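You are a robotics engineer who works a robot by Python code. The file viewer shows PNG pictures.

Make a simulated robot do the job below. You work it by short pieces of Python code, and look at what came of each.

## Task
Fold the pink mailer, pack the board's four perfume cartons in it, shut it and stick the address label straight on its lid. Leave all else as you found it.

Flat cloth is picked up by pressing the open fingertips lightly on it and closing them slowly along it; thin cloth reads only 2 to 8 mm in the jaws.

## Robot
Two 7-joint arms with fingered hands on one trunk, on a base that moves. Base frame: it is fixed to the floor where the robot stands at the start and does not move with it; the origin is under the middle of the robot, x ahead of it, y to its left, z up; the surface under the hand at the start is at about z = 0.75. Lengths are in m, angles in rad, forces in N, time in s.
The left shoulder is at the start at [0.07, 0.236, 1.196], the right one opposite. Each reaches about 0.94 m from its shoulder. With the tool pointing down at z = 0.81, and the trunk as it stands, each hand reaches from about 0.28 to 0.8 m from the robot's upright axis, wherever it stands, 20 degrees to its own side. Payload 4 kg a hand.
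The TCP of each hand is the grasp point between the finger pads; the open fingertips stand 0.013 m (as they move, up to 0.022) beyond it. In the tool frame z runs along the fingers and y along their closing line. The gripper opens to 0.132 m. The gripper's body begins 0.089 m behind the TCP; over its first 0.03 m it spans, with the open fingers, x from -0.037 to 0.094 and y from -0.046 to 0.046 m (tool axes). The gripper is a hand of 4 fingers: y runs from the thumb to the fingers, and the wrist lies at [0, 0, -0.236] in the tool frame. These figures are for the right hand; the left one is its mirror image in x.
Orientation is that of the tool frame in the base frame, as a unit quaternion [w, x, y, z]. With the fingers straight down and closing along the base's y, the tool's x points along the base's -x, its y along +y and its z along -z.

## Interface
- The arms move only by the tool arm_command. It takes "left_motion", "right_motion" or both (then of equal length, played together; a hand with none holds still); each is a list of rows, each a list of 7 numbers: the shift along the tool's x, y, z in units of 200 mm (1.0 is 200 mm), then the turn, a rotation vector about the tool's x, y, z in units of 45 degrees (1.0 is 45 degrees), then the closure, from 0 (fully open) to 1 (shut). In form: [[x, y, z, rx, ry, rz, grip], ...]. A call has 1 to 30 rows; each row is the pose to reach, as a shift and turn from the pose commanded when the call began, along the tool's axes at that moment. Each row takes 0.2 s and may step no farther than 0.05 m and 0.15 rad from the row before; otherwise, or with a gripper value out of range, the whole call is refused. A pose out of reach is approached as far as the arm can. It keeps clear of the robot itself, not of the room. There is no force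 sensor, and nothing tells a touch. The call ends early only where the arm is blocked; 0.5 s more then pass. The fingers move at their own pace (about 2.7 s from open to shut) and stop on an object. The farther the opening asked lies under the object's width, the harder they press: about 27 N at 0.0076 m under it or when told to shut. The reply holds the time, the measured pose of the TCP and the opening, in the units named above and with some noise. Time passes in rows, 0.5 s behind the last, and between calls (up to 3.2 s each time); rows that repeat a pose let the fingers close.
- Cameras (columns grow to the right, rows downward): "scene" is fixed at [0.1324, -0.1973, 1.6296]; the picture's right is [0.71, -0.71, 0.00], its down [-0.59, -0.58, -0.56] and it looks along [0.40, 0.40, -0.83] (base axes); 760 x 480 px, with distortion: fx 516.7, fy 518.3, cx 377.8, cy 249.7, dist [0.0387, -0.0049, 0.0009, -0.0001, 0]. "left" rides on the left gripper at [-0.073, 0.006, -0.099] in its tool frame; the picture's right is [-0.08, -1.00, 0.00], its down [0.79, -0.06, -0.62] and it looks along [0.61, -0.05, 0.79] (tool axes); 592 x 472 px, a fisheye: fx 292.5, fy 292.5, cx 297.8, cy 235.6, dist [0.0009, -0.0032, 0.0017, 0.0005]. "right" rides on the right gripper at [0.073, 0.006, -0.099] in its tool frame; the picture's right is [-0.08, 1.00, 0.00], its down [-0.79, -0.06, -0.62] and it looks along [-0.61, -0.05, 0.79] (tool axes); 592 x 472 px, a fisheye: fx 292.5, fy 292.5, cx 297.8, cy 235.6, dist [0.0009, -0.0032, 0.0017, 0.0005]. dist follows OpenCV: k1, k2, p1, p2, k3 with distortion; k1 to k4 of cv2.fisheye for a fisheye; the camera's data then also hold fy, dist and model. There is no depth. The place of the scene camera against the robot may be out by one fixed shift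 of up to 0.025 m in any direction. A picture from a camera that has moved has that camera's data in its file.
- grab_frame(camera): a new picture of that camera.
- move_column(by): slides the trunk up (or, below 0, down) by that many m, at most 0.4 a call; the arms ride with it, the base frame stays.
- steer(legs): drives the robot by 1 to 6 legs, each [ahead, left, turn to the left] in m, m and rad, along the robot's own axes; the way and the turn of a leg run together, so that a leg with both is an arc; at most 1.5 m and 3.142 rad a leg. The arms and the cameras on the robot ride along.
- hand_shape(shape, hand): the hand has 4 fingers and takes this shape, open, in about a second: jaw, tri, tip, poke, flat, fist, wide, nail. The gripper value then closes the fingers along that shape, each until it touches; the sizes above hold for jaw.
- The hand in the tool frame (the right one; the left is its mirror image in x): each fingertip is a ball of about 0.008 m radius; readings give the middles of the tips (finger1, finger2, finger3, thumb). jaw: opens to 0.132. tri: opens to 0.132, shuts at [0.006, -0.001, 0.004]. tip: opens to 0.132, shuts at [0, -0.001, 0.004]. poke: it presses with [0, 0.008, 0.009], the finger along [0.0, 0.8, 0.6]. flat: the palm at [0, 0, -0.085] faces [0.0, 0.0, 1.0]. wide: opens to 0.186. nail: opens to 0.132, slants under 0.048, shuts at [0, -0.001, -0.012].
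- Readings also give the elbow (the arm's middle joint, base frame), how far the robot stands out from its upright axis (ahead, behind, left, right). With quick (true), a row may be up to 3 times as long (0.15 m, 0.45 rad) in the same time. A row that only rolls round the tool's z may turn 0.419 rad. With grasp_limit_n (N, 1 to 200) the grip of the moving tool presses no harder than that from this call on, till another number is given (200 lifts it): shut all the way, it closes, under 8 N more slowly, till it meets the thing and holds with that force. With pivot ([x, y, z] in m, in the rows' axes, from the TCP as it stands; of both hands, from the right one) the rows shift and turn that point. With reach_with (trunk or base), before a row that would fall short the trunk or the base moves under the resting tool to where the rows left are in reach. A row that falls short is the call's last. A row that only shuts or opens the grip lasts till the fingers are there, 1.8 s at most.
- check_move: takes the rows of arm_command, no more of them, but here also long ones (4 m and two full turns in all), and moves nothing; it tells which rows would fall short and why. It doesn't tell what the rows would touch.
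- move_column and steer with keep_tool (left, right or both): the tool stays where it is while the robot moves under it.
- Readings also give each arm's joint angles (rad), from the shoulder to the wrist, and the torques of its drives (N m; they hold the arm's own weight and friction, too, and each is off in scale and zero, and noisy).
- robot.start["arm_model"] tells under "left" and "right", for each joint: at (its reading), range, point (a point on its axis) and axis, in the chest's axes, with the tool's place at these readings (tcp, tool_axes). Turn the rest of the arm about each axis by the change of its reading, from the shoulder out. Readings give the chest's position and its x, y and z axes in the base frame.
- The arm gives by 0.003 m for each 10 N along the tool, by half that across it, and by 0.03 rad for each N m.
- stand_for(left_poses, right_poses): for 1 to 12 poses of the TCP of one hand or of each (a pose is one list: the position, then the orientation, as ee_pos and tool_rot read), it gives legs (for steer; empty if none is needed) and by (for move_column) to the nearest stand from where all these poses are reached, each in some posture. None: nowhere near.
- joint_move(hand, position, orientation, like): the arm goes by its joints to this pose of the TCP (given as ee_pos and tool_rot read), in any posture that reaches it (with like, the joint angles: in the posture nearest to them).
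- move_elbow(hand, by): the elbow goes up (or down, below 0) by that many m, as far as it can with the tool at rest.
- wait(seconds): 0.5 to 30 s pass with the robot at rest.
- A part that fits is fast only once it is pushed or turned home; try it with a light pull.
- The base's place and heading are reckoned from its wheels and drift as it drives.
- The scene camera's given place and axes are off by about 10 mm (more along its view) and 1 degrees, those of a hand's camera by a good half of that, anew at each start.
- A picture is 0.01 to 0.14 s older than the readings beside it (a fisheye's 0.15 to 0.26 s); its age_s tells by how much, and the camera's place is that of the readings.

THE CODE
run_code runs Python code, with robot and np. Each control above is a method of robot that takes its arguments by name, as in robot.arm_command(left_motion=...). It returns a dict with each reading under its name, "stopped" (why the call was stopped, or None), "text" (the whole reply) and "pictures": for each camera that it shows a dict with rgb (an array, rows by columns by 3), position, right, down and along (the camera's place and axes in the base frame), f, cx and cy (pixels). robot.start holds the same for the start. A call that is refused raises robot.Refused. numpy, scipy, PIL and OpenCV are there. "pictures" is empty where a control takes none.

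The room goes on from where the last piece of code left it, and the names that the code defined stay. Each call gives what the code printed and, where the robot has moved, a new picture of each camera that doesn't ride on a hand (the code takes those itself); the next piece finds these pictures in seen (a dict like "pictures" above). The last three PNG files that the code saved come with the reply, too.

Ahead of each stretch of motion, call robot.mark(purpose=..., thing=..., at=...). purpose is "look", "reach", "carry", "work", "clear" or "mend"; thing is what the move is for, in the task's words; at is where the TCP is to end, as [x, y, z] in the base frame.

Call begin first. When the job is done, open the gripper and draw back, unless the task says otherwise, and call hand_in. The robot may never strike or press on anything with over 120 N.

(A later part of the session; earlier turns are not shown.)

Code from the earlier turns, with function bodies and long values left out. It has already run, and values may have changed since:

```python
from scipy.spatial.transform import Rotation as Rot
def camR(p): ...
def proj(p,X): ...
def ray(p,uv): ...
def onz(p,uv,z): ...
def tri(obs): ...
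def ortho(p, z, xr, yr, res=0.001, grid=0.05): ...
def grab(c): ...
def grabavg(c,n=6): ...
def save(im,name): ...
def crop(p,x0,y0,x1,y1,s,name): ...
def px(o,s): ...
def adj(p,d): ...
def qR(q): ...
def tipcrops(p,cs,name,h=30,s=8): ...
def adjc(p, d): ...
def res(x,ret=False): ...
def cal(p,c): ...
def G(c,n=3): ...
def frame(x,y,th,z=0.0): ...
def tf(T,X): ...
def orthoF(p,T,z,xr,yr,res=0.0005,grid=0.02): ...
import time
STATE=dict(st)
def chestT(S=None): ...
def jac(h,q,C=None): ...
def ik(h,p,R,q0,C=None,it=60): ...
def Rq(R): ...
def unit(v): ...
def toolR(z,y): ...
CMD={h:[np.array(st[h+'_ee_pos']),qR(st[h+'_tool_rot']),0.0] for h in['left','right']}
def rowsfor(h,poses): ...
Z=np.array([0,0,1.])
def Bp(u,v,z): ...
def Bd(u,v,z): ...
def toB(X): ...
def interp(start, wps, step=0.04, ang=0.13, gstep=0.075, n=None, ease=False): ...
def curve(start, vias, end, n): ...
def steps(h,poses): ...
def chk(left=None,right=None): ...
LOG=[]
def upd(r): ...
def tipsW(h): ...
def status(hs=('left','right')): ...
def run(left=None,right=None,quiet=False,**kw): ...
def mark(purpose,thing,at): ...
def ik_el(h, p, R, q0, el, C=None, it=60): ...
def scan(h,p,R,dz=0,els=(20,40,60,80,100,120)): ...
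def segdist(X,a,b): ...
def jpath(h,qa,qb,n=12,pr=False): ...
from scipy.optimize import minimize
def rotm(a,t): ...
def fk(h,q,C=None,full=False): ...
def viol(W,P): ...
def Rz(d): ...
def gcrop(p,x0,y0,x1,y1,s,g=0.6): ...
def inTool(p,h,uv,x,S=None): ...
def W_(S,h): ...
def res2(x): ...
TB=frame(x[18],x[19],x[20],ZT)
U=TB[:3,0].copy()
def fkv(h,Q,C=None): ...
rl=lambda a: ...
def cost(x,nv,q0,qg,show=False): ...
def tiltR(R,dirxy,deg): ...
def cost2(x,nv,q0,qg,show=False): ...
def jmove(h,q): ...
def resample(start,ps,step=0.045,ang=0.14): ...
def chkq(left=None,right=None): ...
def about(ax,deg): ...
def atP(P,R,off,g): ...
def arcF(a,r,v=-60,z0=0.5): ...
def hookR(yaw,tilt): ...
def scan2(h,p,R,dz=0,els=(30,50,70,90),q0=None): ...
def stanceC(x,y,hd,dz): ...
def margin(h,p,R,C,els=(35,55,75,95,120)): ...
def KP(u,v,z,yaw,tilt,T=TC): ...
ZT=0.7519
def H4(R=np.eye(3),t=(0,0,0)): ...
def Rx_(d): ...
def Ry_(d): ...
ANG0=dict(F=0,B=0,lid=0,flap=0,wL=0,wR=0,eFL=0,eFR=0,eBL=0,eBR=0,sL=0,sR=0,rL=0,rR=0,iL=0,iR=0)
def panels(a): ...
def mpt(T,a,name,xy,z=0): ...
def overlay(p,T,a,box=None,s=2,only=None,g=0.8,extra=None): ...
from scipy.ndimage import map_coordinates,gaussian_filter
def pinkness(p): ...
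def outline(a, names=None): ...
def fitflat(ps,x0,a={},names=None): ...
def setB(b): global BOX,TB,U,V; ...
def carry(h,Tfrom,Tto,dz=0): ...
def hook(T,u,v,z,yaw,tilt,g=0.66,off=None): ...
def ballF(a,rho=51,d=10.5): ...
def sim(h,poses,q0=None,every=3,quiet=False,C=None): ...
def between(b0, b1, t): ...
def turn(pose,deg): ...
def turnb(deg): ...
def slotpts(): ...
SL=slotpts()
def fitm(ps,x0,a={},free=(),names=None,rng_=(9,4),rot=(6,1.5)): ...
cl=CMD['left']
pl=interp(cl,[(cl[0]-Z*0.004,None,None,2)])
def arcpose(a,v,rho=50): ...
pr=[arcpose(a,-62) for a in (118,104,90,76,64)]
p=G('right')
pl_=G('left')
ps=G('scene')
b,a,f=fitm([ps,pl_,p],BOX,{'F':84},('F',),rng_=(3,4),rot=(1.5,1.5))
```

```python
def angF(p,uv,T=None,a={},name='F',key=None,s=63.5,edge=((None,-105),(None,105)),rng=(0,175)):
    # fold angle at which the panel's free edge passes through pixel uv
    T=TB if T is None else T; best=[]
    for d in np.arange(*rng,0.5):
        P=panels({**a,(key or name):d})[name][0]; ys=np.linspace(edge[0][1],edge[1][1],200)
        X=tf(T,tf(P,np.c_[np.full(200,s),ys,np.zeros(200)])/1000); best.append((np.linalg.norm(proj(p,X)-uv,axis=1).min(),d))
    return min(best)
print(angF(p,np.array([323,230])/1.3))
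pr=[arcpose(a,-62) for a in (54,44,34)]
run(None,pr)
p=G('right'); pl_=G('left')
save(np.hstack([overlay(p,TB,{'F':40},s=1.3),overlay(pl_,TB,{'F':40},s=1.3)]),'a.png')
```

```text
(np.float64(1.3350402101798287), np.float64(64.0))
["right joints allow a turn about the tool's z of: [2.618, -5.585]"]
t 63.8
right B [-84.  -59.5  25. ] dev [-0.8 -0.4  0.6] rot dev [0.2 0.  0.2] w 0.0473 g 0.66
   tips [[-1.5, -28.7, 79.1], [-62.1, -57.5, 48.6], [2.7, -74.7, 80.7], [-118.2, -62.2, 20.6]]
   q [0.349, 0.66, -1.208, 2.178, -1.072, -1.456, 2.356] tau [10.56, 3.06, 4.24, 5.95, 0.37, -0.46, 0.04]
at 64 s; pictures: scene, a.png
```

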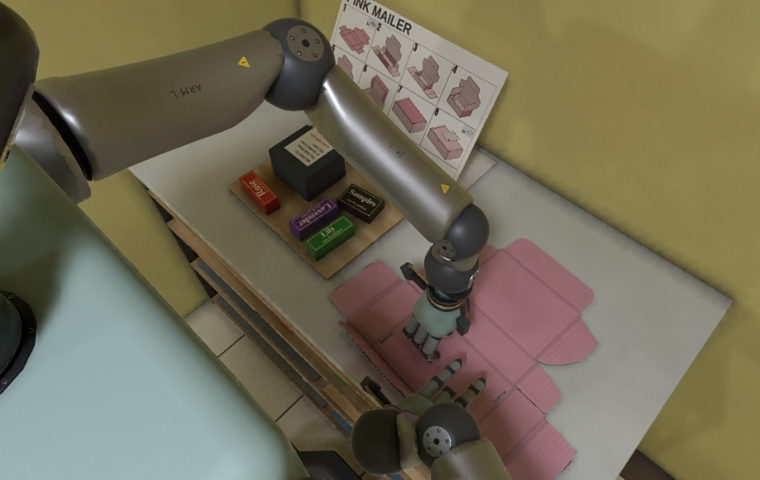

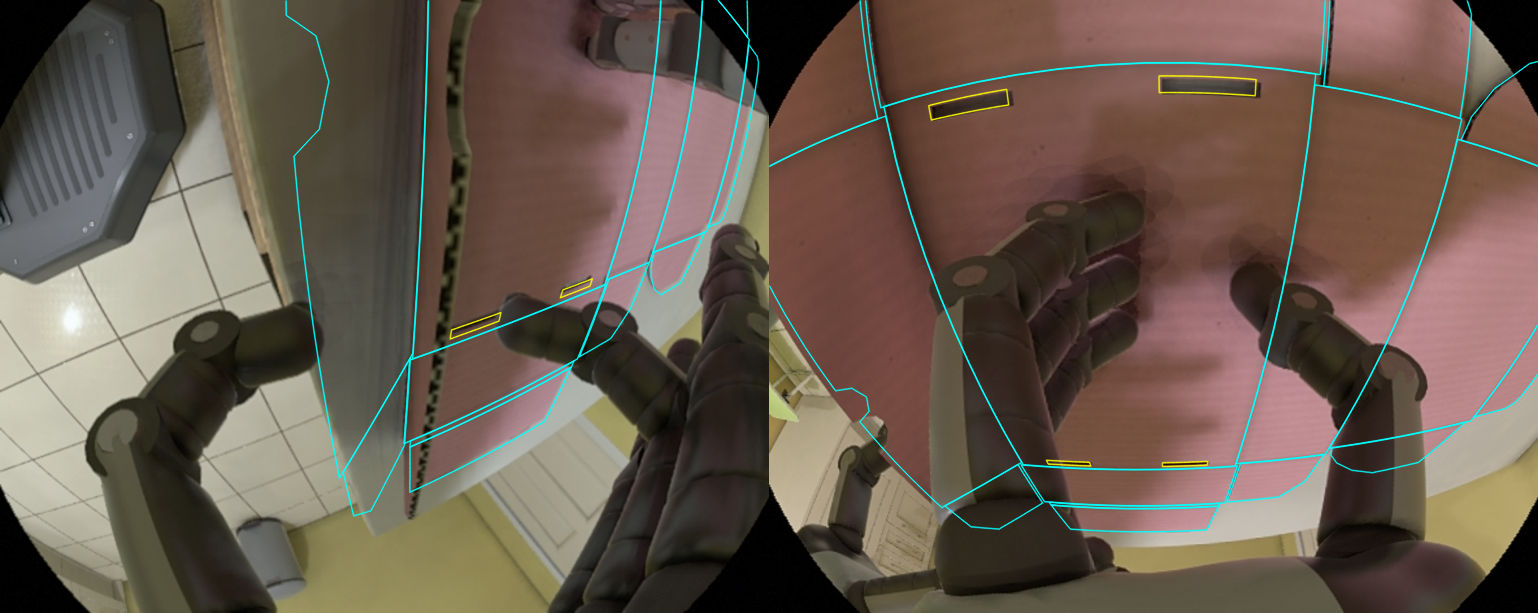

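```python
print(angF(p,np.array([461,230])/1.3))
for l in LOG[-5:]: print(l['time'],l['right_joint angles'][4:],l['right_joint torques'],l['right_fingertips'][3])
```

```text
(np.float64(2.0420049698648985), np.float64(63.5))
55.7 [-0.869, -1.452, 3.03] [12.9, 1.61, 5.18, 4.98, 0.1, -0.54, -0.04] [0.0003, -0.0328, -0.0121]
58.5 [-1.121, -1.485, 1.874] [9.29, 3.18, 3.9, 8.32, 0.97, -0.46, -0.04] [-0.0001, -0.0307, -0.0129]
60.9 [-1.079, -1.466, 1.826] [10.99, 2.92, 4.95, 6.52, 0.83, -0.43, 0.01] [-0.0004, -0.0321, -0.0114]
62.4 [-1.042, -1.501, 2.042] [8.12, 2.45, 3.83, 5.78, 0.47, -0.17, -0.17] [0.0004, -0.0326, -0.0117]
63.8 [-1.072, -1.456, 2.356] [10.56, 3.06, 4.24, 5.95, 0.37, -0.46, 0.04] [0.0004, -0.0326, -0.0117]
at 64 s; pictures: none, as the robot has not moved
```

```python
cl=CMD['left']; RLh=toolR(-Z,-U)
pl=interp(cl,[(Bp(33,42,19),RLh,0.84,2),(Bp(47,45,18),RLh,0.88,2),(Bp(47,45,7),RLh,0.88,2)])
def arcpose(a,v,rho=50,tilt=27): return hook(TB,ballF(a,rho)[0],v,ballF(a,rho)[1],5,tilt)
pr=[arcpose(a,-62) for a in (38,44,50,54,58,62,72,84,96,108,120,132,142,150,155)]
print(chkq(pl,pr)); mark('work','front wall of the pink mailer',pr[-1][0]); run(pl,pr)
p=G('right'); pl_=G('left'); ps=G('scene')
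b,a,f=fitm([ps,pl_,p],BOX,{'F':152},('F',),rng_=(3,4),rot=(1.5,1.5)); print(b,a,f)
save(np.hstack([overlay(p,TB,a,s=1.3),overlay(pl_,TB,a,s=1.3)]),'a.png')
```

```text
every row is in reach
["left joints allow a turn about the tool's z of: [2.967, -3.665]", "right joints allow a turn about the tool's z of: [3.84, -6.283]"]
t 67.3
left B [49.5 43.9 15.9] dev [ 2.5 -1.1  8.9] rot dev [-0.1 -0.2  0.3] w 0.015 g 0.88
   tips [[34.7, 67.0, 10.9], [34.0, 44.0, 10.7], [32.5, 20.4, 11.2], [68.1, 43.6, 12.0]]
   q [1.447, 0.014, -2.135, 1.372, -0.988, -0.021, -0.269] tau [11.88, -2.03, 1.75, 0.46, 0.35, 0.23, -0.03]
right B [  0.8 -61.9  38.1] dev [-4.2 -2.8  2.3] rot dev [0.1 0.3 0.1] w 0.0443 g 0.66
   tips [[83.6, -31.2, 91.8], [22.8, -59.9, 61.6], [87.6, -77.2, 93.5], [-32.7, -65.5, 38.1]]
   q [0.175, 0.534, -0.756, 2.058, -1.018, -1.388, 1.895] tau [11.79, 1.79, 5.88, 3.43, 1.11, 0.13, -0.08]
[ 0.4369 -0.0561 -2.161 ] {'F': 144.5} -45.19336834894912
at 67 s; pictures: scene, a.png
```

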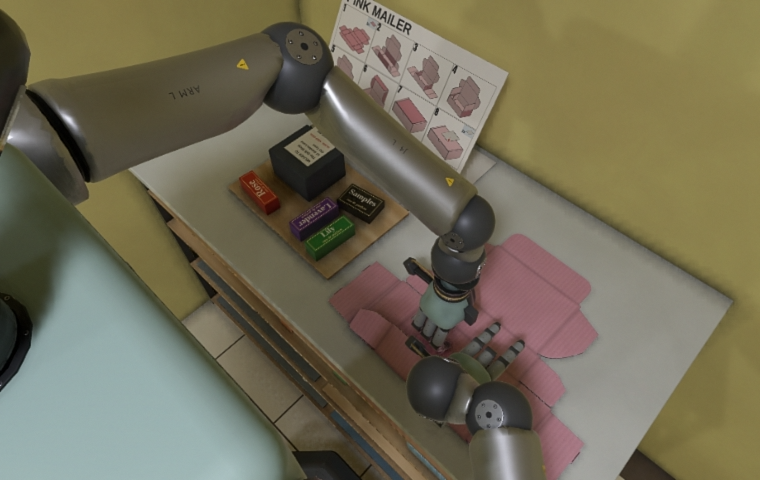

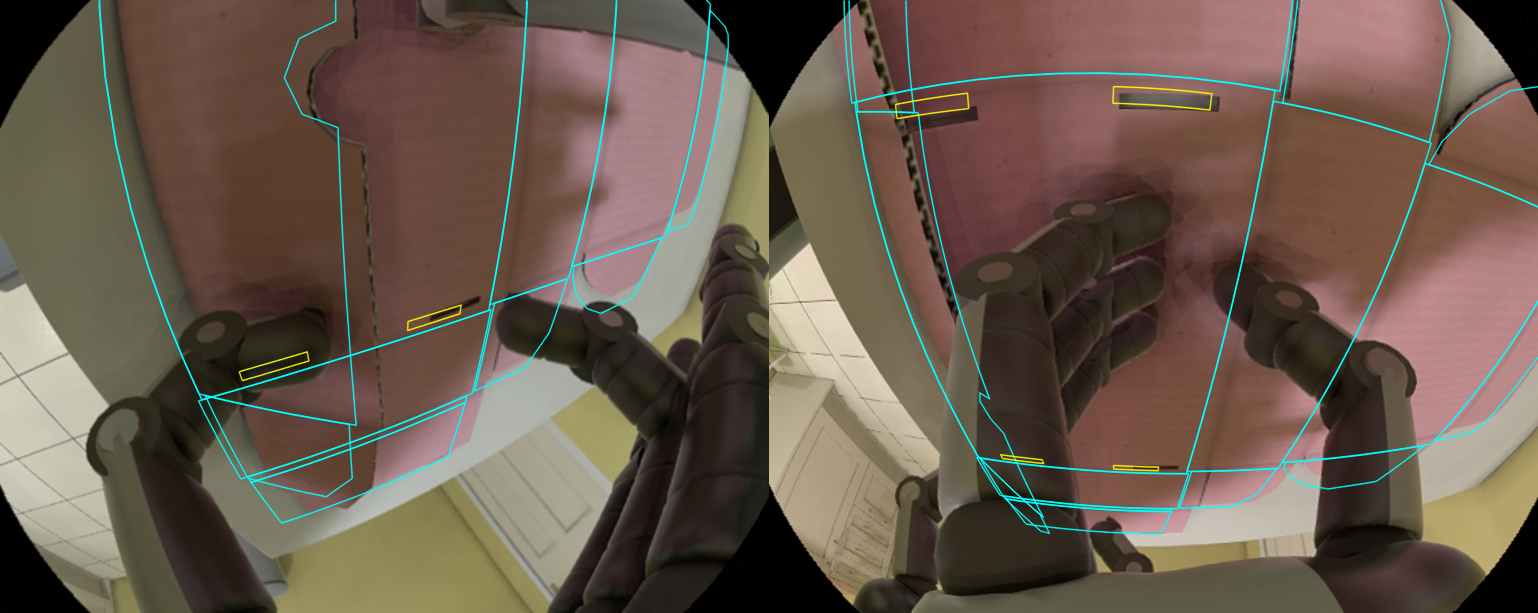

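```python
setB(b); print(angF(p,np.array([364,150])/1.3,rng=(100,175)),toB(tipsW('right')[3]))
pr=[arcpose(a,-64,rho) for a,rho in ((148,46),(152,50),(158,52))]
run(None,pr)
p=G('right'); pl_=G('left'); ps=G('scene')
b,a,f=fitm([ps,pl_,p],BOX,{'F':152},('F',),rng_=(3,4),rot=(1.5,1.5)); print(b,a,f); setB(b)
save(np.hstack([overlay(p,TB,a,s=1.3),overlay(pl_,TB,a,s=1.3)]),'a.png')
```

```text
(np.float64(0.7105236172192426), np.float64(140.0)) [-42.6733 -60.8011  38.1323]
["right joints allow a turn about the tool's z of: [3.84, -6.109]"]
t 68.4
right B [  3.7 -61.7  38.1] dev [-4.7 -0.6  3.7] rot dev [-0.1  0.4 -0.2] w 0.0443 g 0.66
   tips [[86.8, -31.2, 91.5], [25.8, -59.8, 61.6], [90.6, -77.3, 93.3], [-30.0, -65.3, 35.4]]
   q [0.227, 0.559, -0.77, 2.032, -1.066, -1.319, 1.913] tau [11.25, 4.35, 5.94, 1.15, 0.75, -0.64, 0.01]
[ 0.4423 -0.0612  1.1322] {'F': 158.4} -39.621702950940275
at 68 s; pictures: scene, a.png
```

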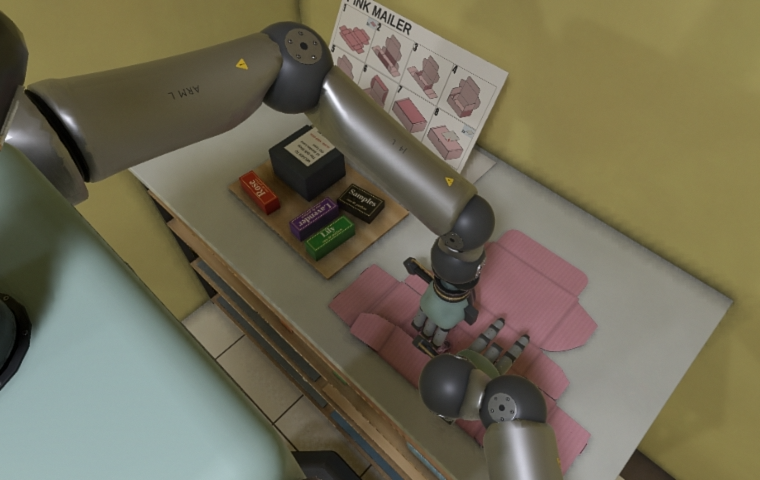

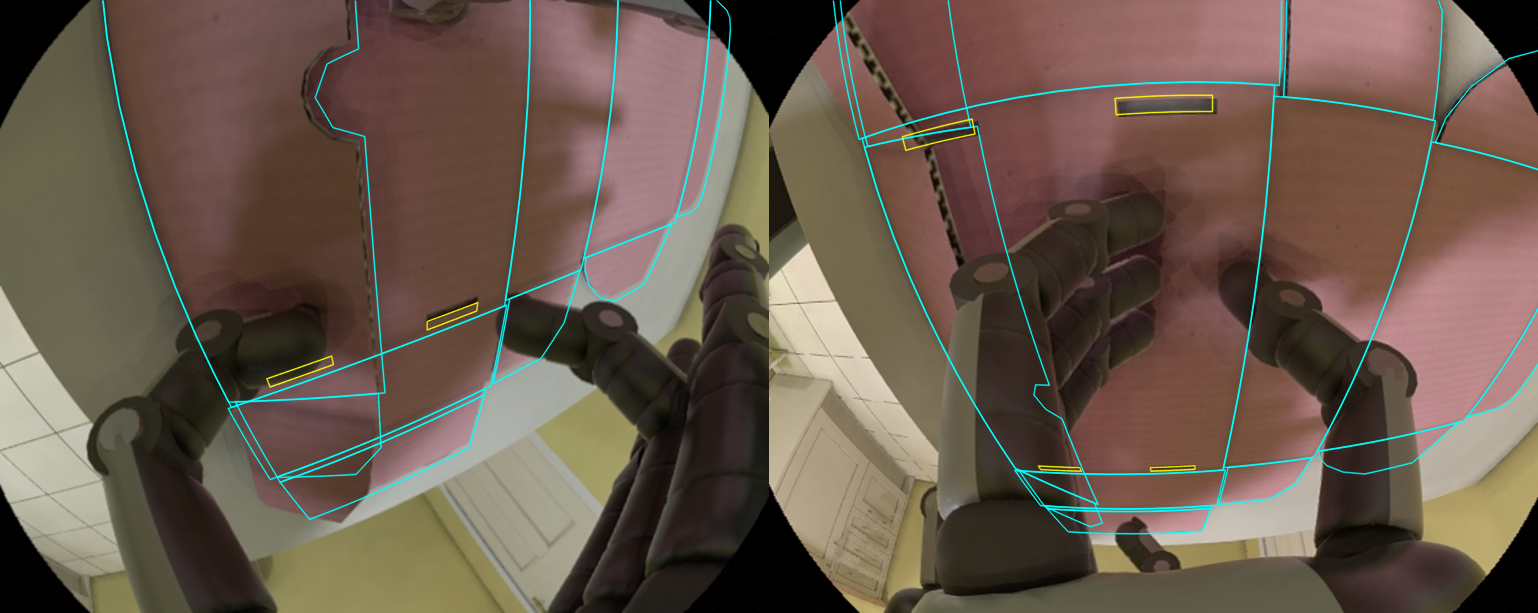

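```python
print(angF(p,np.array([358,150])/1.3,rng=(100,175)),angF(pl_,np.array([905-769,100])/1.3,rng=(100,175)),toB(tipsW('right')[3]))
save(np.hstack([overlay(p,TB,{'F':141},(100,180,400,460),2.6),overlay(pl_,TB,{'F':141},(0,0,300,280),2.6)]),'a.png'); status()
```

```text
(np.float64(0.13042235330848198), np.float64(145.5)) (np.float64(38.440487958378746), np.float64(144.0)) [-38.9075 -58.2565  35.3652]
left B [43.6 46.4 16.4] dev [ 3.4 -1.5  9.4] rot dev [-0.3 -0.4  0.3] w 0.0165 g 0.88
   tips [[29.2, 70.8, 10.2], [27.7, 47.8, 10.1], [24.1, 24.8, 11.7], [63.0, 43.7, 12.9]]
   q [1.447, 0.014, -2.136, 1.374, -0.988, -0.024, -0.269] tau [10.77, -2.1, 1.34, 0.57, 0.03, 0.63, -0.13]
right B [ -5.1 -56.7  38.1] dev [-4.7 -0.4  3.7] rot dev [-0.1  0.4 -0.2] w 0.0443 g 0.66
   tips [[79.6, -31.0, 91.5], [17.0, -55.9, 61.6], [80.8, -77.1, 93.3], [-38.9, -58.3, 35.4]]
   q [0.227, 0.559, -0.77, 2.032, -1.066, -1.319, 1.913] tau [11.25, 4.35, 5.94, 1.15, 0.75, -0.64, 0.01]
at 68 s; pictures: a.png
```

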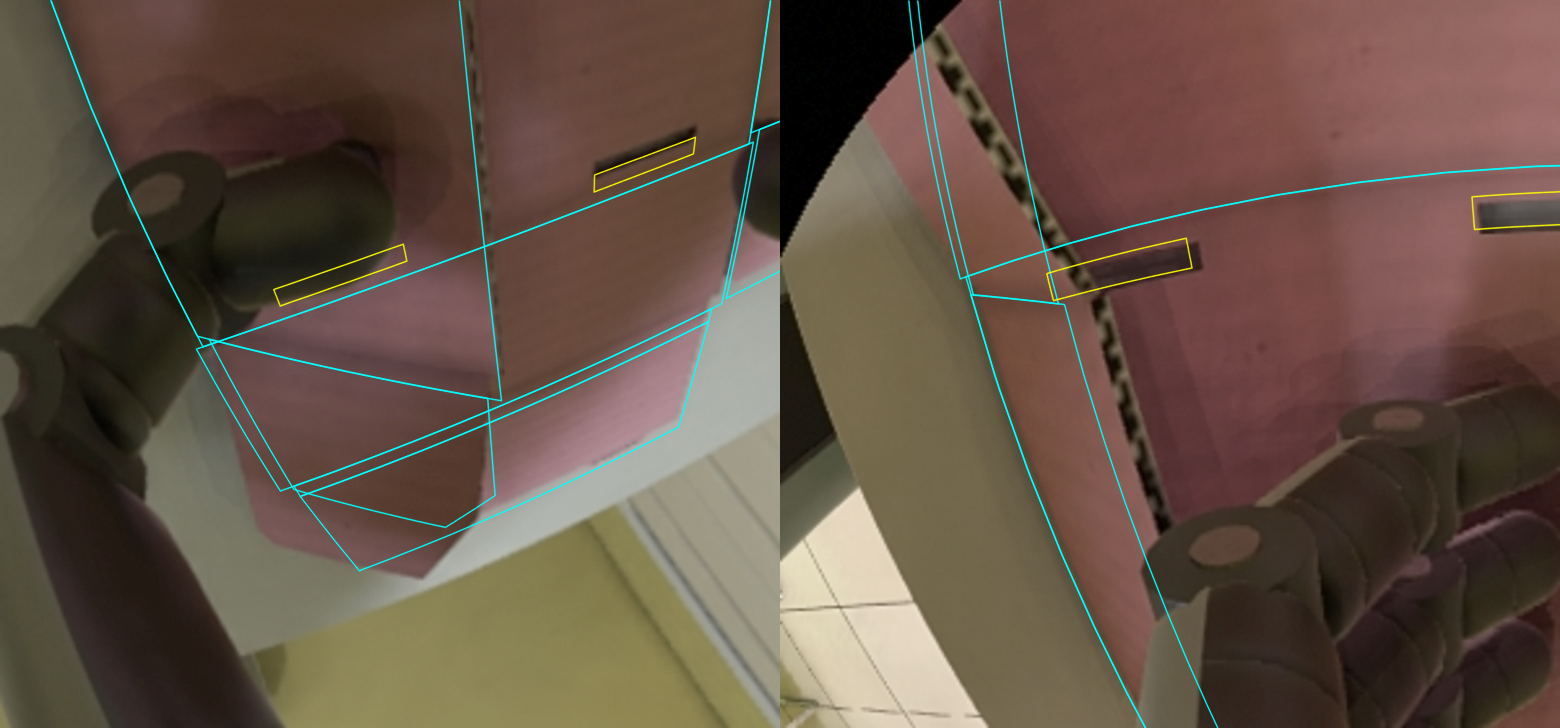

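```python
pr=[arcpose(a,-60) for a in (140,124,108,92,76,62)]
mark('clear','front wall of the pink mailer',pr[-1][0]); run(None,pr)
p=G('right'); pl_=G('left'); ps=G('scene')
save(np.hstack([overlay(p,TB,{'F':76},s=1.3),overlay(pl_,TB,{'F':76},s=1.3)]),'a.png')
```

```text
["right joints allow a turn about the tool's z of: [3.84, -6.283]"]
t 71.0
right B [-70.1 -58.4  45.1] dev [-1.5 -1.3  0.7] rot dev [0.1 0.1 0.1] w 0.047 g 0.66
   tips [[12.5, -27.7, 99.1], [-48.2, -56.4, 68.7], [16.5, -73.7, 100.8], [-103.9, -61.8, 40.9]]
   q [0.194, 0.714, -0.93, 2.218, -0.922, -1.342, 1.916] tau [9.68, 4.81, 5.01, 6.17, 0.69, -0.06, 0.05]
at 71 s; pictures: scene, a.png
```

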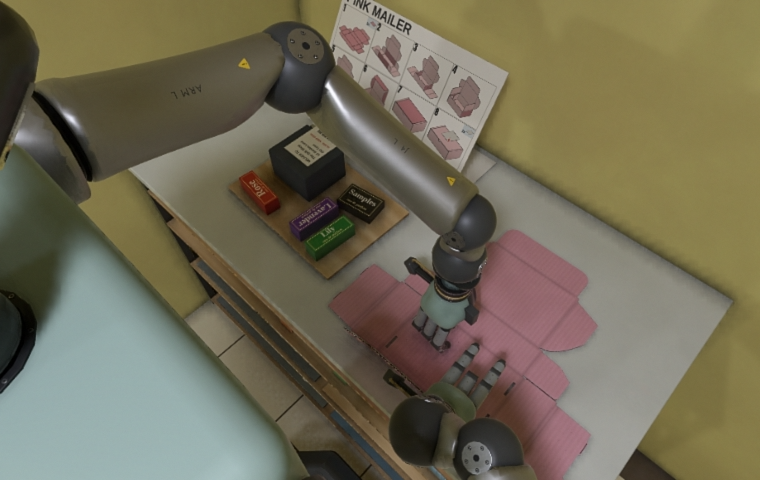

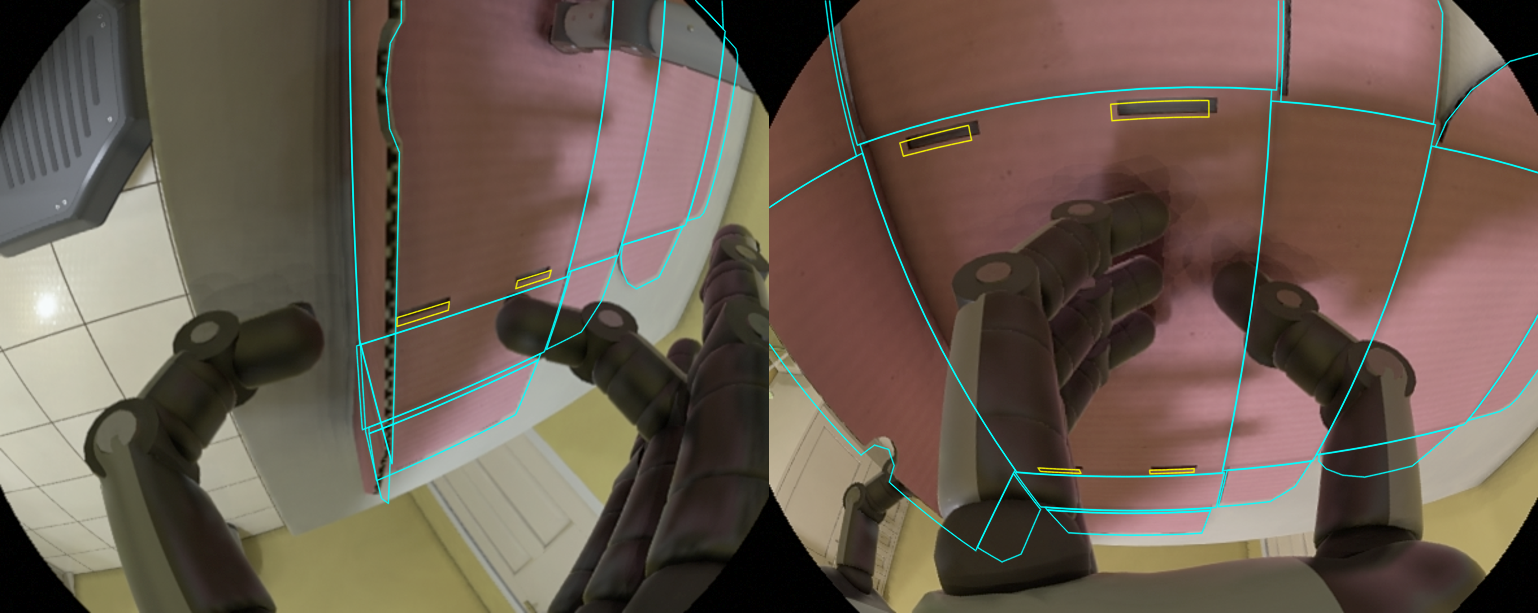

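```python
b,a,f=fitm([ps,pl_,p],BOX,{'F':75},(),rng_=(3,4),rot=(1.5,1.5)); print(b); setB(b); ANG={'F':75}
print(angF(p,np.array([398,230])/1.3))
def pinchF(T,v,g,tilt=12,rho=48,up=0):
    t=np.radians(tilt); R_=T[:3,:3]@toolR([np.sin(t),0,-np.cos(t)],[-1,0,0])
    return (tf(T,np.array([-70-(rho+5+up)*np.sin(t),v,1.7+(rho+5+up)*np.cos(t)])/1000),R_,g)
TC=frame(0.44,-0.123,np.radians(-45),ZT)
cl=CMD['left']; pre=pinchF(TB,52,0.68,up=32)
pl=curve(cl,[cl[0]+[0,0,0.075],pre[0]+[0.01,0,0.03]],pre,9); pl+=interp(pl[-1],[pinchF(TB,52,0.7)+(3,)])
c=CMD['right']; wpre=hook(TC,262,-175,60,125,33)
pr=curve(c,[c[0]+[-0.01,-0.03,0.08],wpre[0]+[-0.1,0,0.05]],wpre,16)
mv=curve(pinchF(TB,52,1),[],pinchF(TC,52,1),12)
hold=[(tf(TC,[-0.01,0.015,0.03]),TC[:3,:3]@toolR(-Z,[-1,0,0]),0.6),(tf(TC,[0,0.208,0.012]),TC[:3,:3]@toolR(-Z,[-1,0,0]),0.3)]
print(steps('left',pl),steps('right',pr)); print(chkq(pl+mv+hold,None)); print(chkq(None,pr+[hook(TC,225,-137,-14,125,33)]))
```

```text
[ 0.4438 -0.0595  0.8435]
(np.float64(0.4257778459835609), np.float64(75.0))
(np.float64(0.026749097318012574), np.float64(0.031203624960301393)) (np.float64(0.031213014118904998), np.float64(0.09671335505619677))
every row is in reach
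every row is in reach
at 71 s; pictures: scene
```

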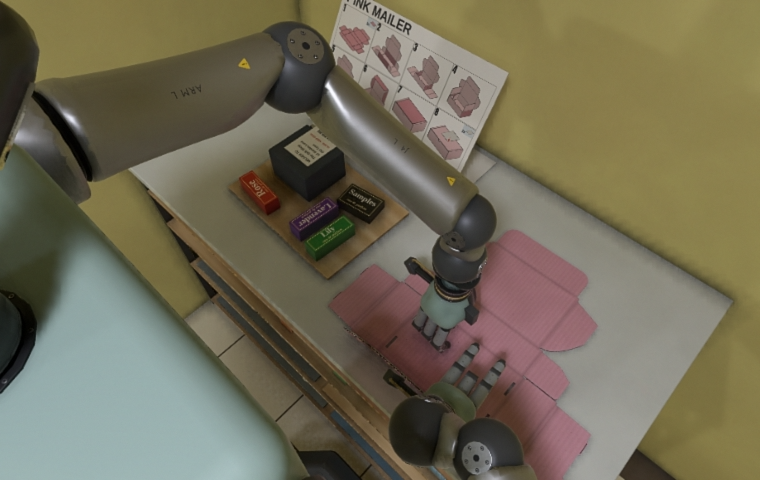

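```python
def _ip(g,tab):
    gs=[t[0] for t in tab]; A_=np.array([t[1] for t in tab],float); return np.array([np.interp(g,gs,A_[:,i]) for i in range(A_.shape[1])]).reshape(-1,2)
JF=[(0,[54,-52,65,-22,74,5]),(0.35,[54,-50,54,-17,51,5]),(0.7,[48,-46,41,-14.5,28,5]),(1,[39,-44,25,-14,8,5])]
JT=[(0,[-55,-50,-70,-19,-75.5,4]),(0.35,[-55,-49,-54,-19,-52.5,4]),(0.7,[-50,-47,-35,-17,-29,3]),(1,[-42,-45,-20,-18,-10,4])]
NF=JF[:2]+[(0.52,[51,-48,47,-16,40,5]),(0.64,[57,-52,50,-21,32,-11]),(1,[44,-48,27,-21,8,-11])]
NT=JT[:2]+[(0.52,[-53,-48,-45,-18,-41,4]),(0.64,[-61,-51,-52,-19,-33.5,-12]),(1,[-47,-48,-29,-20,-10,-12])]
SPL=np.array([[62,-58],[81,-32],[98,-8]])
def handS(h,shape,g):
    S=[]; N_=[]
    def chain(x,base,J,name,rt):
        pts=np.vstack([base,J]); rr=[12,12,10,rt]
        for i in range(3):
            for t in ((0.33,0.66,1) if i<2 else (0.5,1)):
                q=pts[i]+(pts[i+1]-pts[i])*t; S.append([x,q[0],q[1],(rr[i+1] if t==1 else min(rr[i],rr[i+1])-0.5*(i<2))]); N_.append(name+('tip' if (i==2 and t==1) else 'PMD'[i]))
    F_=_ip(g,NF if shape=='nail' else JF); T_=_ip(g,NT if shape=='nail' else JT)
    for k,x in(('f1',23),('f2',0),('f3',-23)): chain(x,[32,-88],SPL if (shape in('nail','tip') and k!='f2') else F_,k,8)
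    chain(0,[-32,-88],T_,'th',9)
    for z in(-107,-130,-150):
        for x in(-19,0,19):
            for y in(-28,0,28): S.append([x*(1 if z>-140 else .8),y*(1 if z>-140 else .7),z,18]); N_.append('body')
    S+=[[0,0,-180,42],[0,0,-236,55],[77,6,-105,18],[62,4,-122,10],[48,3,-140,10],[-52,0,-165,15]]; N_+=['neck','wrist','cam','strut','strut','conn']
    S=np.array(S,float)
    if h=='left': S[:,0]*=-1
    return S,N_
def handB(h,shape,pose,T=None):
    T=TB if T is None else T; S,N_=handS(h,shape,pose[2])
    W=pose[0]+S[:,:3]/1000@pose[1].T; return (W-T[:3,3])@T[:3,:3]*1000,S[:,3],N_
def pdist(X,Tp,poly):
    L=(X-Tp[:3,3])@Tp[:3,:3]; P=np.array(poly,float); Q=np.roll(P,-1,0); d=Q-P
    w=L[:,None,:2]-P; t=np.clip((w*d).sum(-1)/(d*d).sum(-1),0,1); e=np.linalg.norm(w-t[...,None]*d,axis=-1).min(1)
    y=L[:,1:2]; cond=(P[:,1]>y)!=(Q[:,1]>y)
    xi=P[:,0]+(y-P[:,1])*d[:,0]/np.where(d[:,1]==0,1e-9,d[:,1]); ins=(cond&(L[:,0:1]<xi)).sum(1)%2==1
    return np.hypot(np.where(ins,0,e),L[:,2]+0.9)-0.9,L
def clear(h,shape,pose,a,T=None,skip=(),n=3,table=True):
    T=TB if T is None else T; X,r,N_=handB(h,shape,pose,T); out={}
    for k,(Tp,poly) in panels(a).items():
        if k in skip: continue
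        d=pdist(X,Tp,poly)[0]-r; i=d.argmin(); out[k]=(round(float(d[i]),1),N_[i])
    if table:
        W=tf(T,X/1000); dx=np.maximum(0.309-W[:,0],0); dy=np.maximum(-0.354-W[:,1],0); dz=np.maximum(W[:,2]-ZT,0)
        d=np.where((dx==0)&(dy==0),W[:,2]-ZT,np.sqrt(dx**2+dy**2+dz**2))*1000-r; i=d.argmin(); out['table']=(round(float(d[i]),1),N_[i])
    return sorted(out.items(),key=lambda kv:kv[1][0])[:n]
def hh(pl,sl,pr,sr):
    n=max(len(pl),len(pr)); best=(999,)
    for i in range(n):
        A_,ra,Na=handB('left',sl,pl[min(i,len(pl)-1)]); B_,rb,Nb=handB('right',sr,pr[min(i,len(pr)-1)])
        D=np.linalg.norm(A_[:,None]-B_[None],axis=-1)-ra[:,None]-rb[None]; j,k=np.unravel_index(D.argmin(),D.shape); best=min(best,(round(float(D[j,k]),1),i,Na[j],Nb[k]))
    return best
def clearpath(h,shape,ps,a,T=None,skip=(),n=2,every=1,lim=25):
    for i,p_ in enumerate(ps):
        c=clear(h,shape,p_,a,T,skip,n)
        if i%every==0 and c[0][1][0]<lim: print(' ',i,[(k,*v) for k,v in c])
pl=[tuple(CMD['left'])]*2+pl
print(hh(pl,'jaw',pr,'nail')); clearpath('left','jaw',pl,ANG); print(); clearpath('right','nail',pr,ANG)
```

```text
(34.3, 0, 'body', 'f1tip')
  0 [('base', -7.7, 'f1tip'), ('table', -6.0, 'f1tip')]
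  1 [('base', -7.7, 'f1tip'), ('table', -6.0, 'f1tip')]
  2 [('base', 9.3, 'f3tip'), ('table', 11.0, 'f3tip')]
  7 [('F', 15.7, 'f3tip'), ('eFL', 32.0, 'f1tip')]
  8 [('F', 16.8, 'f1tip'), ('eFL', 32.3, 'f1tip')]
  9 [('F', 20.6, 'f1tip'), ('eFL', 34.6, 'f1tip')]
  10 [('F', 22.1, 'f1tip'), ('eFL', 35.4, 'f1tip')]
  11 [('F', 17.5, 'f2tip'), ('eFL', 31.6, 'f1tip')]
  12 [('F', 16.5, 'f2tip'), ('eFL', 30.4, 'f1tip')]
  13 [('F', 16.6, 'f3tip'), ('eFL', 30.5, 'f1tip')]

  0 [('F', 11.2, 'thtip'), ('eFR', 31.9, 'thtip')]
  1 [('F', 8.9, 'thtip'), ('eFR', 21.9, 'thtip')]
  2 [('F', 9.2, 'thtip'), ('eFR', 13.1, 'thtip')]
  3 [('F', 15.0, 'thtip'), ('eFR', 15.2, 'thtip')]
  4 [('eFR', 20.7, 'thtip'), ('F', 34.7, 'thtip')]
at 71 s; pictures: none, as the robot has not moved
```

```python
mark('reach','front wall of the pink mailer',pl[-1][0]); run(pl,pr,quiet=True)
run([pinchF(TB,52,1.0)],None,grasp_limit_n=15)
pl_=G('left'); save(overlay(pl_,TB,{'F':78},s=1.3),'a.png')
```

```text
["left joints allow a turn about the tool's z of: [3.491, -2.618]", "right joints allow a turn about the tool's z of: [2.967, -3.316]"]
["left joints allow a turn about the tool's z of: [3.491, -2.618]"]
t 77.2
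left B [-81.8  51.5  53.7] dev [-0.8 -0.5  0.2] rot dev [ 0.1 -0.1  0.1] w 0.0001 g 1.0
   tips [[-88.0, 75.0, 47.6], [-87.1, 52.1, 46.8], [-86.8, 28.8, 46.9], [-71.6, 51.3, 51.5]]
   q [1.482, 0.003, -2.121, 1.951, -1.166, -0.48, 0.38] tau [15.0, -1.18, 6.07, 1.32, -0.1, -0.24, -0.03]
at 77 s; pictures: scene, a.png
```

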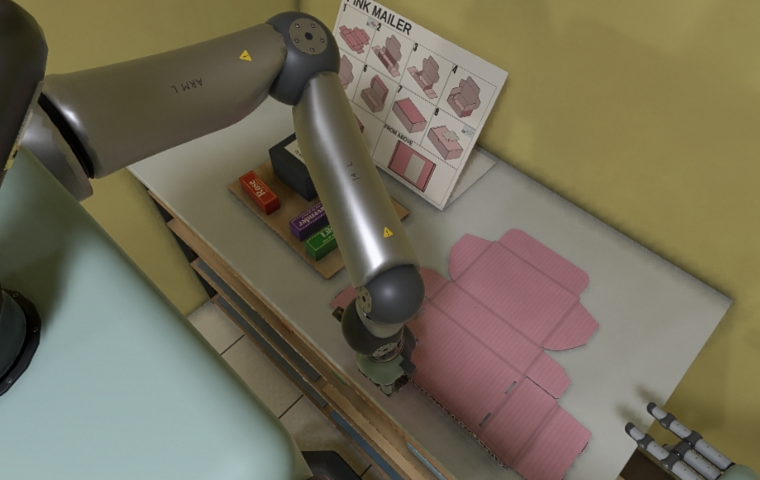

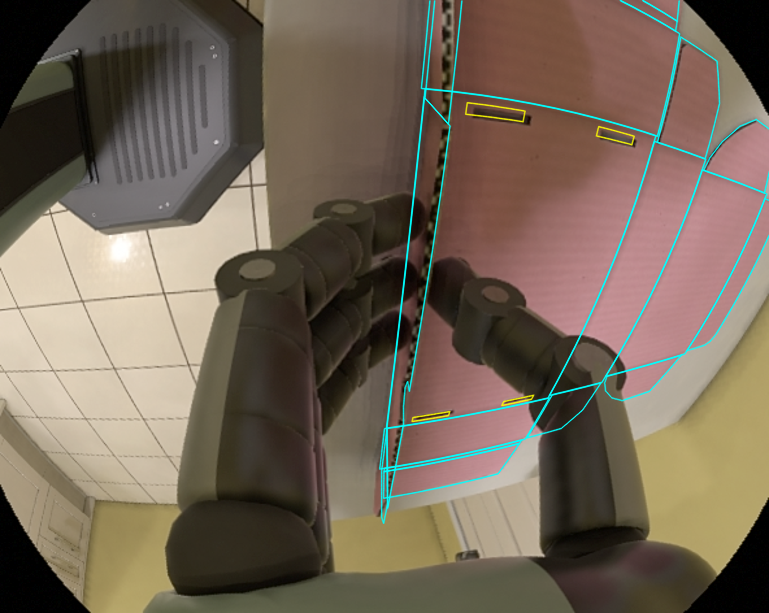

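```python
mv=curve(CMD['left'],[],carry('left',TB,TC),14)
mark('carry','pink mailer blank',mv[-1][0]); run(mv,None)
p=G('right'); pl_=G('left'); ps=G('scene')
b,a,f=fitm([ps,pl_,p],(0.44,-0.123,-44),{'F':76},()); print(b,f); setB(b)
EDG=[[[0.309,-0.354,ZT],[0.309,0.1,ZT]],[[0.309,-0.354,ZT],[0.9,-0.354,ZT]]]
save(np.hstack([overlay(p,TB,a,s=1.3,extra=EDG),overlay(pl_,TB,a,s=1.3,extra=EDG)]),'a.png')
```

```text
["left joints allow a turn about the tool's z of: [2.443, -4.014]"]
t 80.4
left B [-24.3  29.9  54.3] dev [-0.4 -1.1  0.8] rot dev [0.4 0.2 0.3] w 0.0001 g 1.0
   tips [[-12.4, 50.9, 47.9], [-27.6, 34.1, 47.5], [-43.6, 17.6, 48.4], [-16.3, 23.3, 52.9]]
   q [1.593, 0.086, -2.211, 1.852, -0.82, -0.312, -0.67] tau [17.43, -0.54, 6.02, -0.04, 0.13, -0.27, -0.11]
[  0.4519  -0.1243 -39.622 ] -43.41503274543773
at 80 s; pictures: scene, a.png
```

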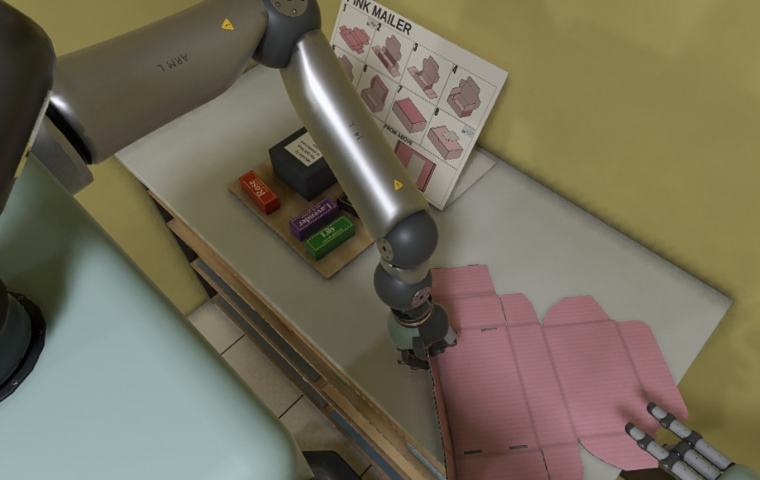

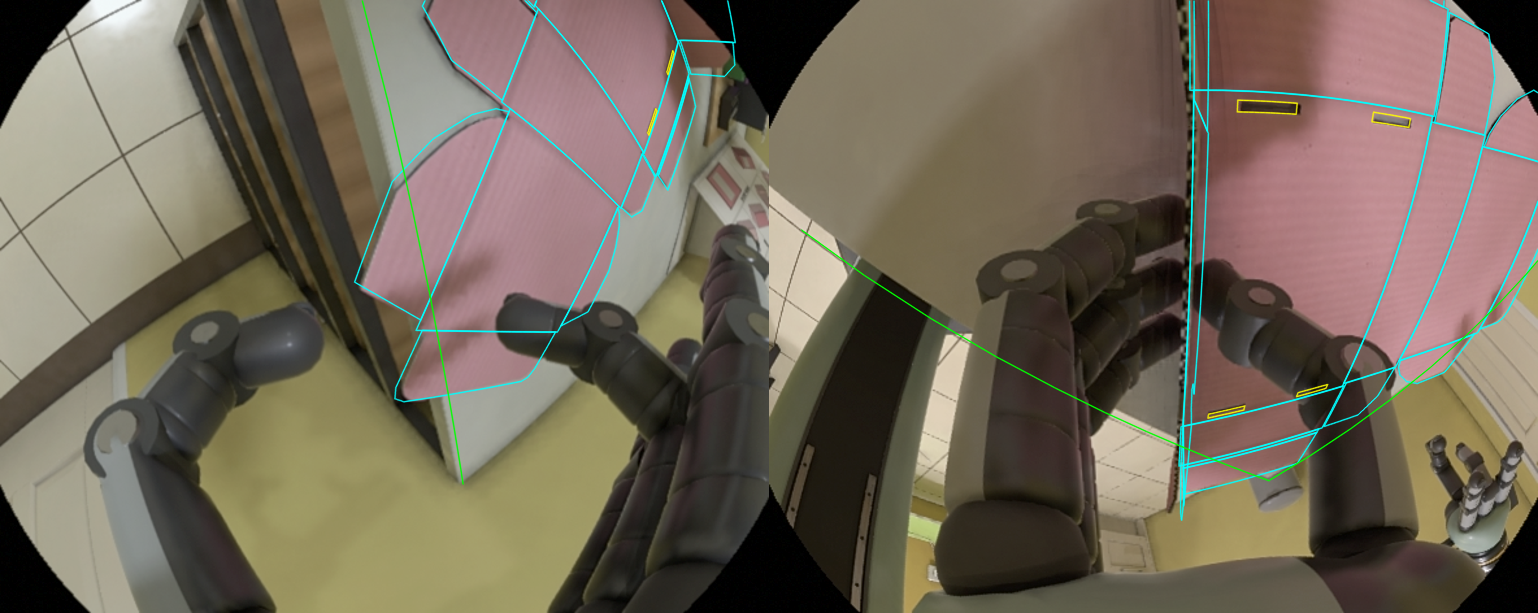

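```python
LEN=dict(F=210,B=210,lid=194,flap=184,wL=126,wR=126,eFL=58,eFR=58,eBL=58,eBR=58,sL=141,sR=141,rL=133,rR=133,iL=133,iR=133)
def parea(poly):
    P=np.array(poly,float); Q=np.roll(P,-1,0); c=P[:,0]*Q[:,1]-Q[:,0]*P[:,1]; A_=c.sum()/2; return abs(A_),((P+Q)*c[:,None]).sum(0)/(6*A_)
AREA={k:parea(v[1]) for k,v in panels({}).items()}
def crease_E(k,th,tp):
    K_=0.003*LEN[k]/210*np.pi/180; y=28+tp/0.65 if tp>0 else 28
    if th<=y: return 0.5*K_*(th-tp)**2
    return 0.5*K_*(y-tp)**2+K_*((y-tp)*(th-y)+0.175*(th-y)**2)
def qsim(hands,a0,free,names=None,tp0=None,sub=3,T=None,extraE=None,every=1):
    # hands: list of (hand,shape,poses)
    T=TB if T is None else T; a={**ANG0,**a0}; tp={k:(tp0 or {}).get(k,0) for k in free}; n=max(len(h[2]) for h in hands); out=[]
    for i in range(n):
        for sb in range(1,sub+1):
            Xs=[];rs=[];Ns=[]
            for h,sh,ps in hands:
                j=min(i,len(ps)-1); X1,r,N_=handB(h,sh,ps[j],T); X0=handB(h,sh,ps[max(j-1,0) if i<len(ps) else j],T)[0]
                Xs.append(X0+(X1-X0)*sb/sub); rs.append(r); Ns+=[h[0].upper()+'.'+x for x in N_]
            X=np.vstack(Xs); r=np.concatenate(rs); P0=panels(a); near={}
            for k in names or free:
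                m=pdist(X,*P0[k])[0]-r<18
                if m.any(): near[k]=m
            def E(x,info=False):
                aa={**a,**dict(zip(free,x))}; P=panels(aa); e=sum(crease_E(k,aa[k],tp[k]) for k in free); con=[]
                for k in names or free:
                    Tp,poly=P[k]; e+=0.5*9.8*AREA[k][0]*1e-6*tf(Tp,[*AREA[k][1],0])[2]/1000
                    Vv=tf(Tp,np.c_[poly,np.zeros(len(poly))]); Wv=tf(T,Vv/1000); on=(Wv[:,0]>0.309)&(Wv[:,1]>-0.354)
                    e+=0.5*1e-3*(rl(1.6-Vv[on,2])**2).sum()
                    if k in near:
                        d,L=pdist(X[near[k]],Tp,poly); pen=rl(r[near[k]]-d); e+=0.5*2e-3*(pen**2).sum()
                        if info: con+=[(np.array(Ns)[near[k]][j].item(),k,np.round(L[j]).astype(int).tolist(),round(2*pen[j],1)) for j in np.nonzero(pen>0.02)[0]]
                if extraE: e+=extraE(aa,P)
                return con if info else e*1000
            x0=np.array([a[k] for k in free],float)
            for rep in range(6):
                so=minimize(E,x0,method='L-BFGS-B',bounds=[(v-2.5,v+2.5) for v in x0],options={'maxiter':25,'eps':1e-4}); mv_=np.abs(so.x-x0).max(); x0=so.x
                if mv_<2.4: break
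            a.update(dict(zip(free,x0)))
            for k in free: tp[k]=max(tp[k],0.65*(a[k]-28))
        if i%every==0 or i==n-1: print(i,{k:round(a[k]) for k in free},[(c[0],c[1],c[2],float(c[3])) for c in E(x0,True)])
        out.append(dict(a))
    return out,tp
def tipT(h,shape,g,name='thtip'):
    S,N_=handS(h,shape,g); return S[N_.index(name),:3]/1000
def place(h,shape,g,name,pt,Rb,T=None):
    T=TB if T is None else T; R_=T[:3,:3]@Rb; return (tf(T,np.array(pt,float)/1000)-R_@tipT(h,shape,g,name),R_,g)
def onp(a,name,x,y,d=10.7): return tf(panels(a)[name][0],[x,y,-d])
def ori(yaw,pitch,yv):
    y_,p_=np.radians([yaw,pitch]); return toolR([np.cos(y_)*np.cos(p_),np.sin(y_)*np.cos(p_),-np.sin(p_)],yv)
def keypath(h,shape,name,keys,step=0.02,ang=0.12,gstep=0.07):
    # keys: (point,Rb,g[,n]); the named tip moves on straight lines
    out=[place(h,shape,keys[0][2],name,keys[0][0],keys[0][1])]
    for k0,k1 in zip(keys[:-1],keys[1:]):
        p0,p1=np.array(k0[0],float),np.array(k1[0],float); rv=Rot.from_matrix(k1[1]@k0[1].T).as_rotvec()
        n=max(1,int(np.ceil(max(np.linalg.norm(p1-p0)/1000/step,np.linalg.norm(rv)/ang,abs(k1[2]-k0[2])/gstep)-1e-6)),k1[3] if len(k1)>3 else 0)
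        for t in np.arange(1,n+1)/n: out.append(place(h,shape,k0[2]+(k1[2]-k0[2])*t,name,p0+(p1-p0)*t,Rot.from_rotvec(rv*t).as_matrix()@k0[1]))
    return out
A_=lambda B,l,w:{'B':B,'lid':l,'wR':w}
K1=[((226,-136,-14),hookR(125,33),0.66),
(onp(A_(12,7,8),'wR',37,92),hookR(127,38),0.66),
(onp(A_(26,15,13),'wR',36,84),ori(125,45,[-0.7,0.3,0.6]),0.66),
(onp(A_(42,20,15),'wR',34,76),ori(122,38,[-0.85,-0.15,0.4]),0.66),
(onp(A_(56,21,15),'wR',30,68),ori(122,32,[-0.85,-0.5,0.1]),0.6),
(onp(A_(64,20,5),'wR',12,55),ori(132,30,[-0.7,-0.7,0]),0.33),
(onp(A_(72,10,0),'lid',25,-82),ori(145,30,[-0.55,-0.8,0]),0.1),
(onp(A_(80,0,0),'B',52,-78),ori(150,30,[-0.5,-0.85,0]),0.0)]
for k in K1: print(np.round(k[0]))
ph1=keypath('right','nail','thtip',K1); t0=time.time()
o,tp=qsim([('right','nail',ph1)],{'F':75},['B','lid','wR','eBR'],['B','lid','wR','eBR','flap','wL']); print(time.time()-t0,tp)
```

```text
[ 226 -136  -14]
[ 218. -135.   39.]
[ 190. -134.   82.]
[ 152. -133.  110.]
[ 121. -129.  119.]
[ 111. -110.  111.]
[102. -82.  84.]
[ 89. -78.  51.]
0 {'B': 0, 'lid': 0, 'wR': 0, 'eBR': 0} []
1 {'B': 2, 'lid': 2, 'wR': 6, 'eBR': 0} [('R.thtip', 'wR', [38, 92, -11], 0.3)]
2 {'B': 7, 'lid': 5, 'wR': 7, 'eBR': 0} [('R.thtip', 'wR', [37, 91, -11], 0.4)]
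3 {'B': 11, 'lid': 8, 'wR': 9, 'eBR': -1} [('R.thtip', 'wR', [37, 92, -11], 0.5)]
4 {'B': 14, 'lid': 10, 'wR': 11, 'eBR': -1} [('R.thtip', 'wR', [37, 88, -11], 0.5)]
5 {'B': 18, 'lid': 12, 'wR': 12, 'eBR': -1} [('R.thtip', 'wR', [36, 86, -10], 0.6)]
6 {'B': 21, 'lid': 14, 'wR': 13, 'eBR': -1} [('R.thtip', 'wR', [36, 85, -10], 0.7)]
7 {'B': 25, 'lid': 17, 'wR': 15, 'eBR': -1} [('R.thtip', 'wR', [36, 84, -10], 0.7)]
8 {'B': 27, 'lid': 18, 'wR': 16, 'eBR': -1} [('R.thtip', 'wR', [36, 82, -10], 0.8)]
9 {'B': 30, 'lid': 19, 'wR': 17, 'eBR': -1} [('R.thtip', 'wR', [35, 80, -10], 0.9)]
10 {'B': 34, 'lid': 20, 'wR': 17, 'eBR': -1} [('R.thtip', 'wR', [35, 78, -10], 0.9)]
11 {'B': 37, 'lid': 20, 'wR': 17, 'eBR': -1} [('R.thtip', 'wR', [34, 77, -10], 0.9)]
12 {'B': 41, 'lid': 21, 'wR': 18, 'eBR': 0} [('R.thtip', 'wR', [34, 77, -10], 0.9)]
13 {'B': 43, 'lid': 21, 'wR': 18, 'eBR': 0} [('R.thtip', 'wR', [33, 74, -10], 1.0)]
14 {'B': 46, 'lid': 22, 'wR': 18, 'eBR': 0} [('R.thtip', 'wR', [32, 73, -10], 1.0)]
15 {'B': 49, 'lid': 22, 'wR': 18, 'eBR': 0} [('R.thtip', 'wR', [32, 71, -10], 1.0)]
16 {'B': 51, 'lid': 23, 'wR': 18, 'eBR': 0} [('R.thtip', 'wR', [31, 70, -10], 1.0)]
17 {'B': 54, 'lid': 23, 'wR': 17, 'eBR': 0} [('R.thtip', 'wR', [30, 69, -10], 1.0)]
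18 {'B': 56, 'lid': 23, 'wR': 15, 'eBR': 0} [('R.thtip', 'wR', [25, 65, -10], 1.1)]
19 {'B': 58, 'lid': 23, 'wR': 13, 'eBR': 0} [('R.thtip', 'wR', [21, 62, -10], 1.1)]
20 {'B': 60, 'lid': 23, 'wR': 10, 'eBR': 0} [('R.thtip', 'wR', [16, 59, -10], 1.1)]
21 {'B': 62, 'lid': 22, 'wR': 7, 'eBR': 0} [('R.thtip', 'wR', [12, 56, -10], 1.2)]
22 {'B': 65, 'lid': 21, 'wR': 4, 'eBR': 0} [('R.thtip', 'wR', [5, 48, -10], 1.2)]
23 {'B': 67, 'lid': 19, 'wR': 0, 'eBR': 0} [('R.thtip', 'lid', [40, -96, -10], 0.7), ('R.thtip', 'wR', [-1, 40, -10], 0.6)]
24 {'B': 69, 'lid': 16, 'wR': 0, 'eBR': 0} [('R.thtip', 'lid', [32, -89, -10], 1.5)]
25 {'B': 70, 'lid': 14, 'wR': 0, 'eBR': 0} [('R.thtip', 'lid', [25, -82, -10], 1.6)]
26 {'B': 76, 'lid': 4, 'wR': 0, 'eBR': 0} [('R.thtip', 'lid', [8, -80, -10], 2.0)]
27 {'B': 79, 'lid': -2, 'wR': 0, 'eBR': 0} [('R.thtip', 'B', [52, -78, -9], 2.8)]
29.195176601409912 {'B': np.float64(32.879634590488536), 'lid': 0, 'wR': 0, 'eBR': 0}
at 80 s; pictures: none, as the robot has not moved
```

```python
ANG={'F':75}
cl=CMD['left']; RLh=toolR(-Z,-U)
up=(cl[0]-cl[1][:,2]*0.004,cl[1],0.78)
pl=interp(cl,[up+(3,)]); pl+=curve(pl[-1],[Bp(-85,50,115),Bp(0,30,125)],(Bp(0,28,30),RLh,0.34),11); pl+=interp(pl[-1],[(Bp(0,28,8),None,None,3)])
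pr=interp(CMD['right'],[place('right','nail',0.66,'thtip',(250,-166,-14),hookR(125,33))+(8,)])
clearpath('left','jaw',pl,ANG,lim=8); clearpath('right','nail',pr,ANG,lim=12); print(chkq(pl,pr),'|',chkq(None,pr+ph1), hh([pl[-1]],'jaw',ph1,'nail'))
```

```text
0 [('F', 2.6, 'thtip'), ('eFL', 22.1, 'f1tip')]
  1 [('F', 7.3, 'thtip'), ('eFL', 24.0, 'f1tip')]
  15 [('base', 0.6, 'f1tip'), ('table', 2.3, 'f1tip')]
  16 [('base', -6.7, 'f1tip'), ('table', -5.0, 'f1tip')]
  7 [('wR', 9.7, 'f2tip'), ('table', 11.9, 'f2tip')]
every row is in reach | every row is in reach (85.1, 10, 'conn', 'f3tip')
at 80 s; pictures: scene
```

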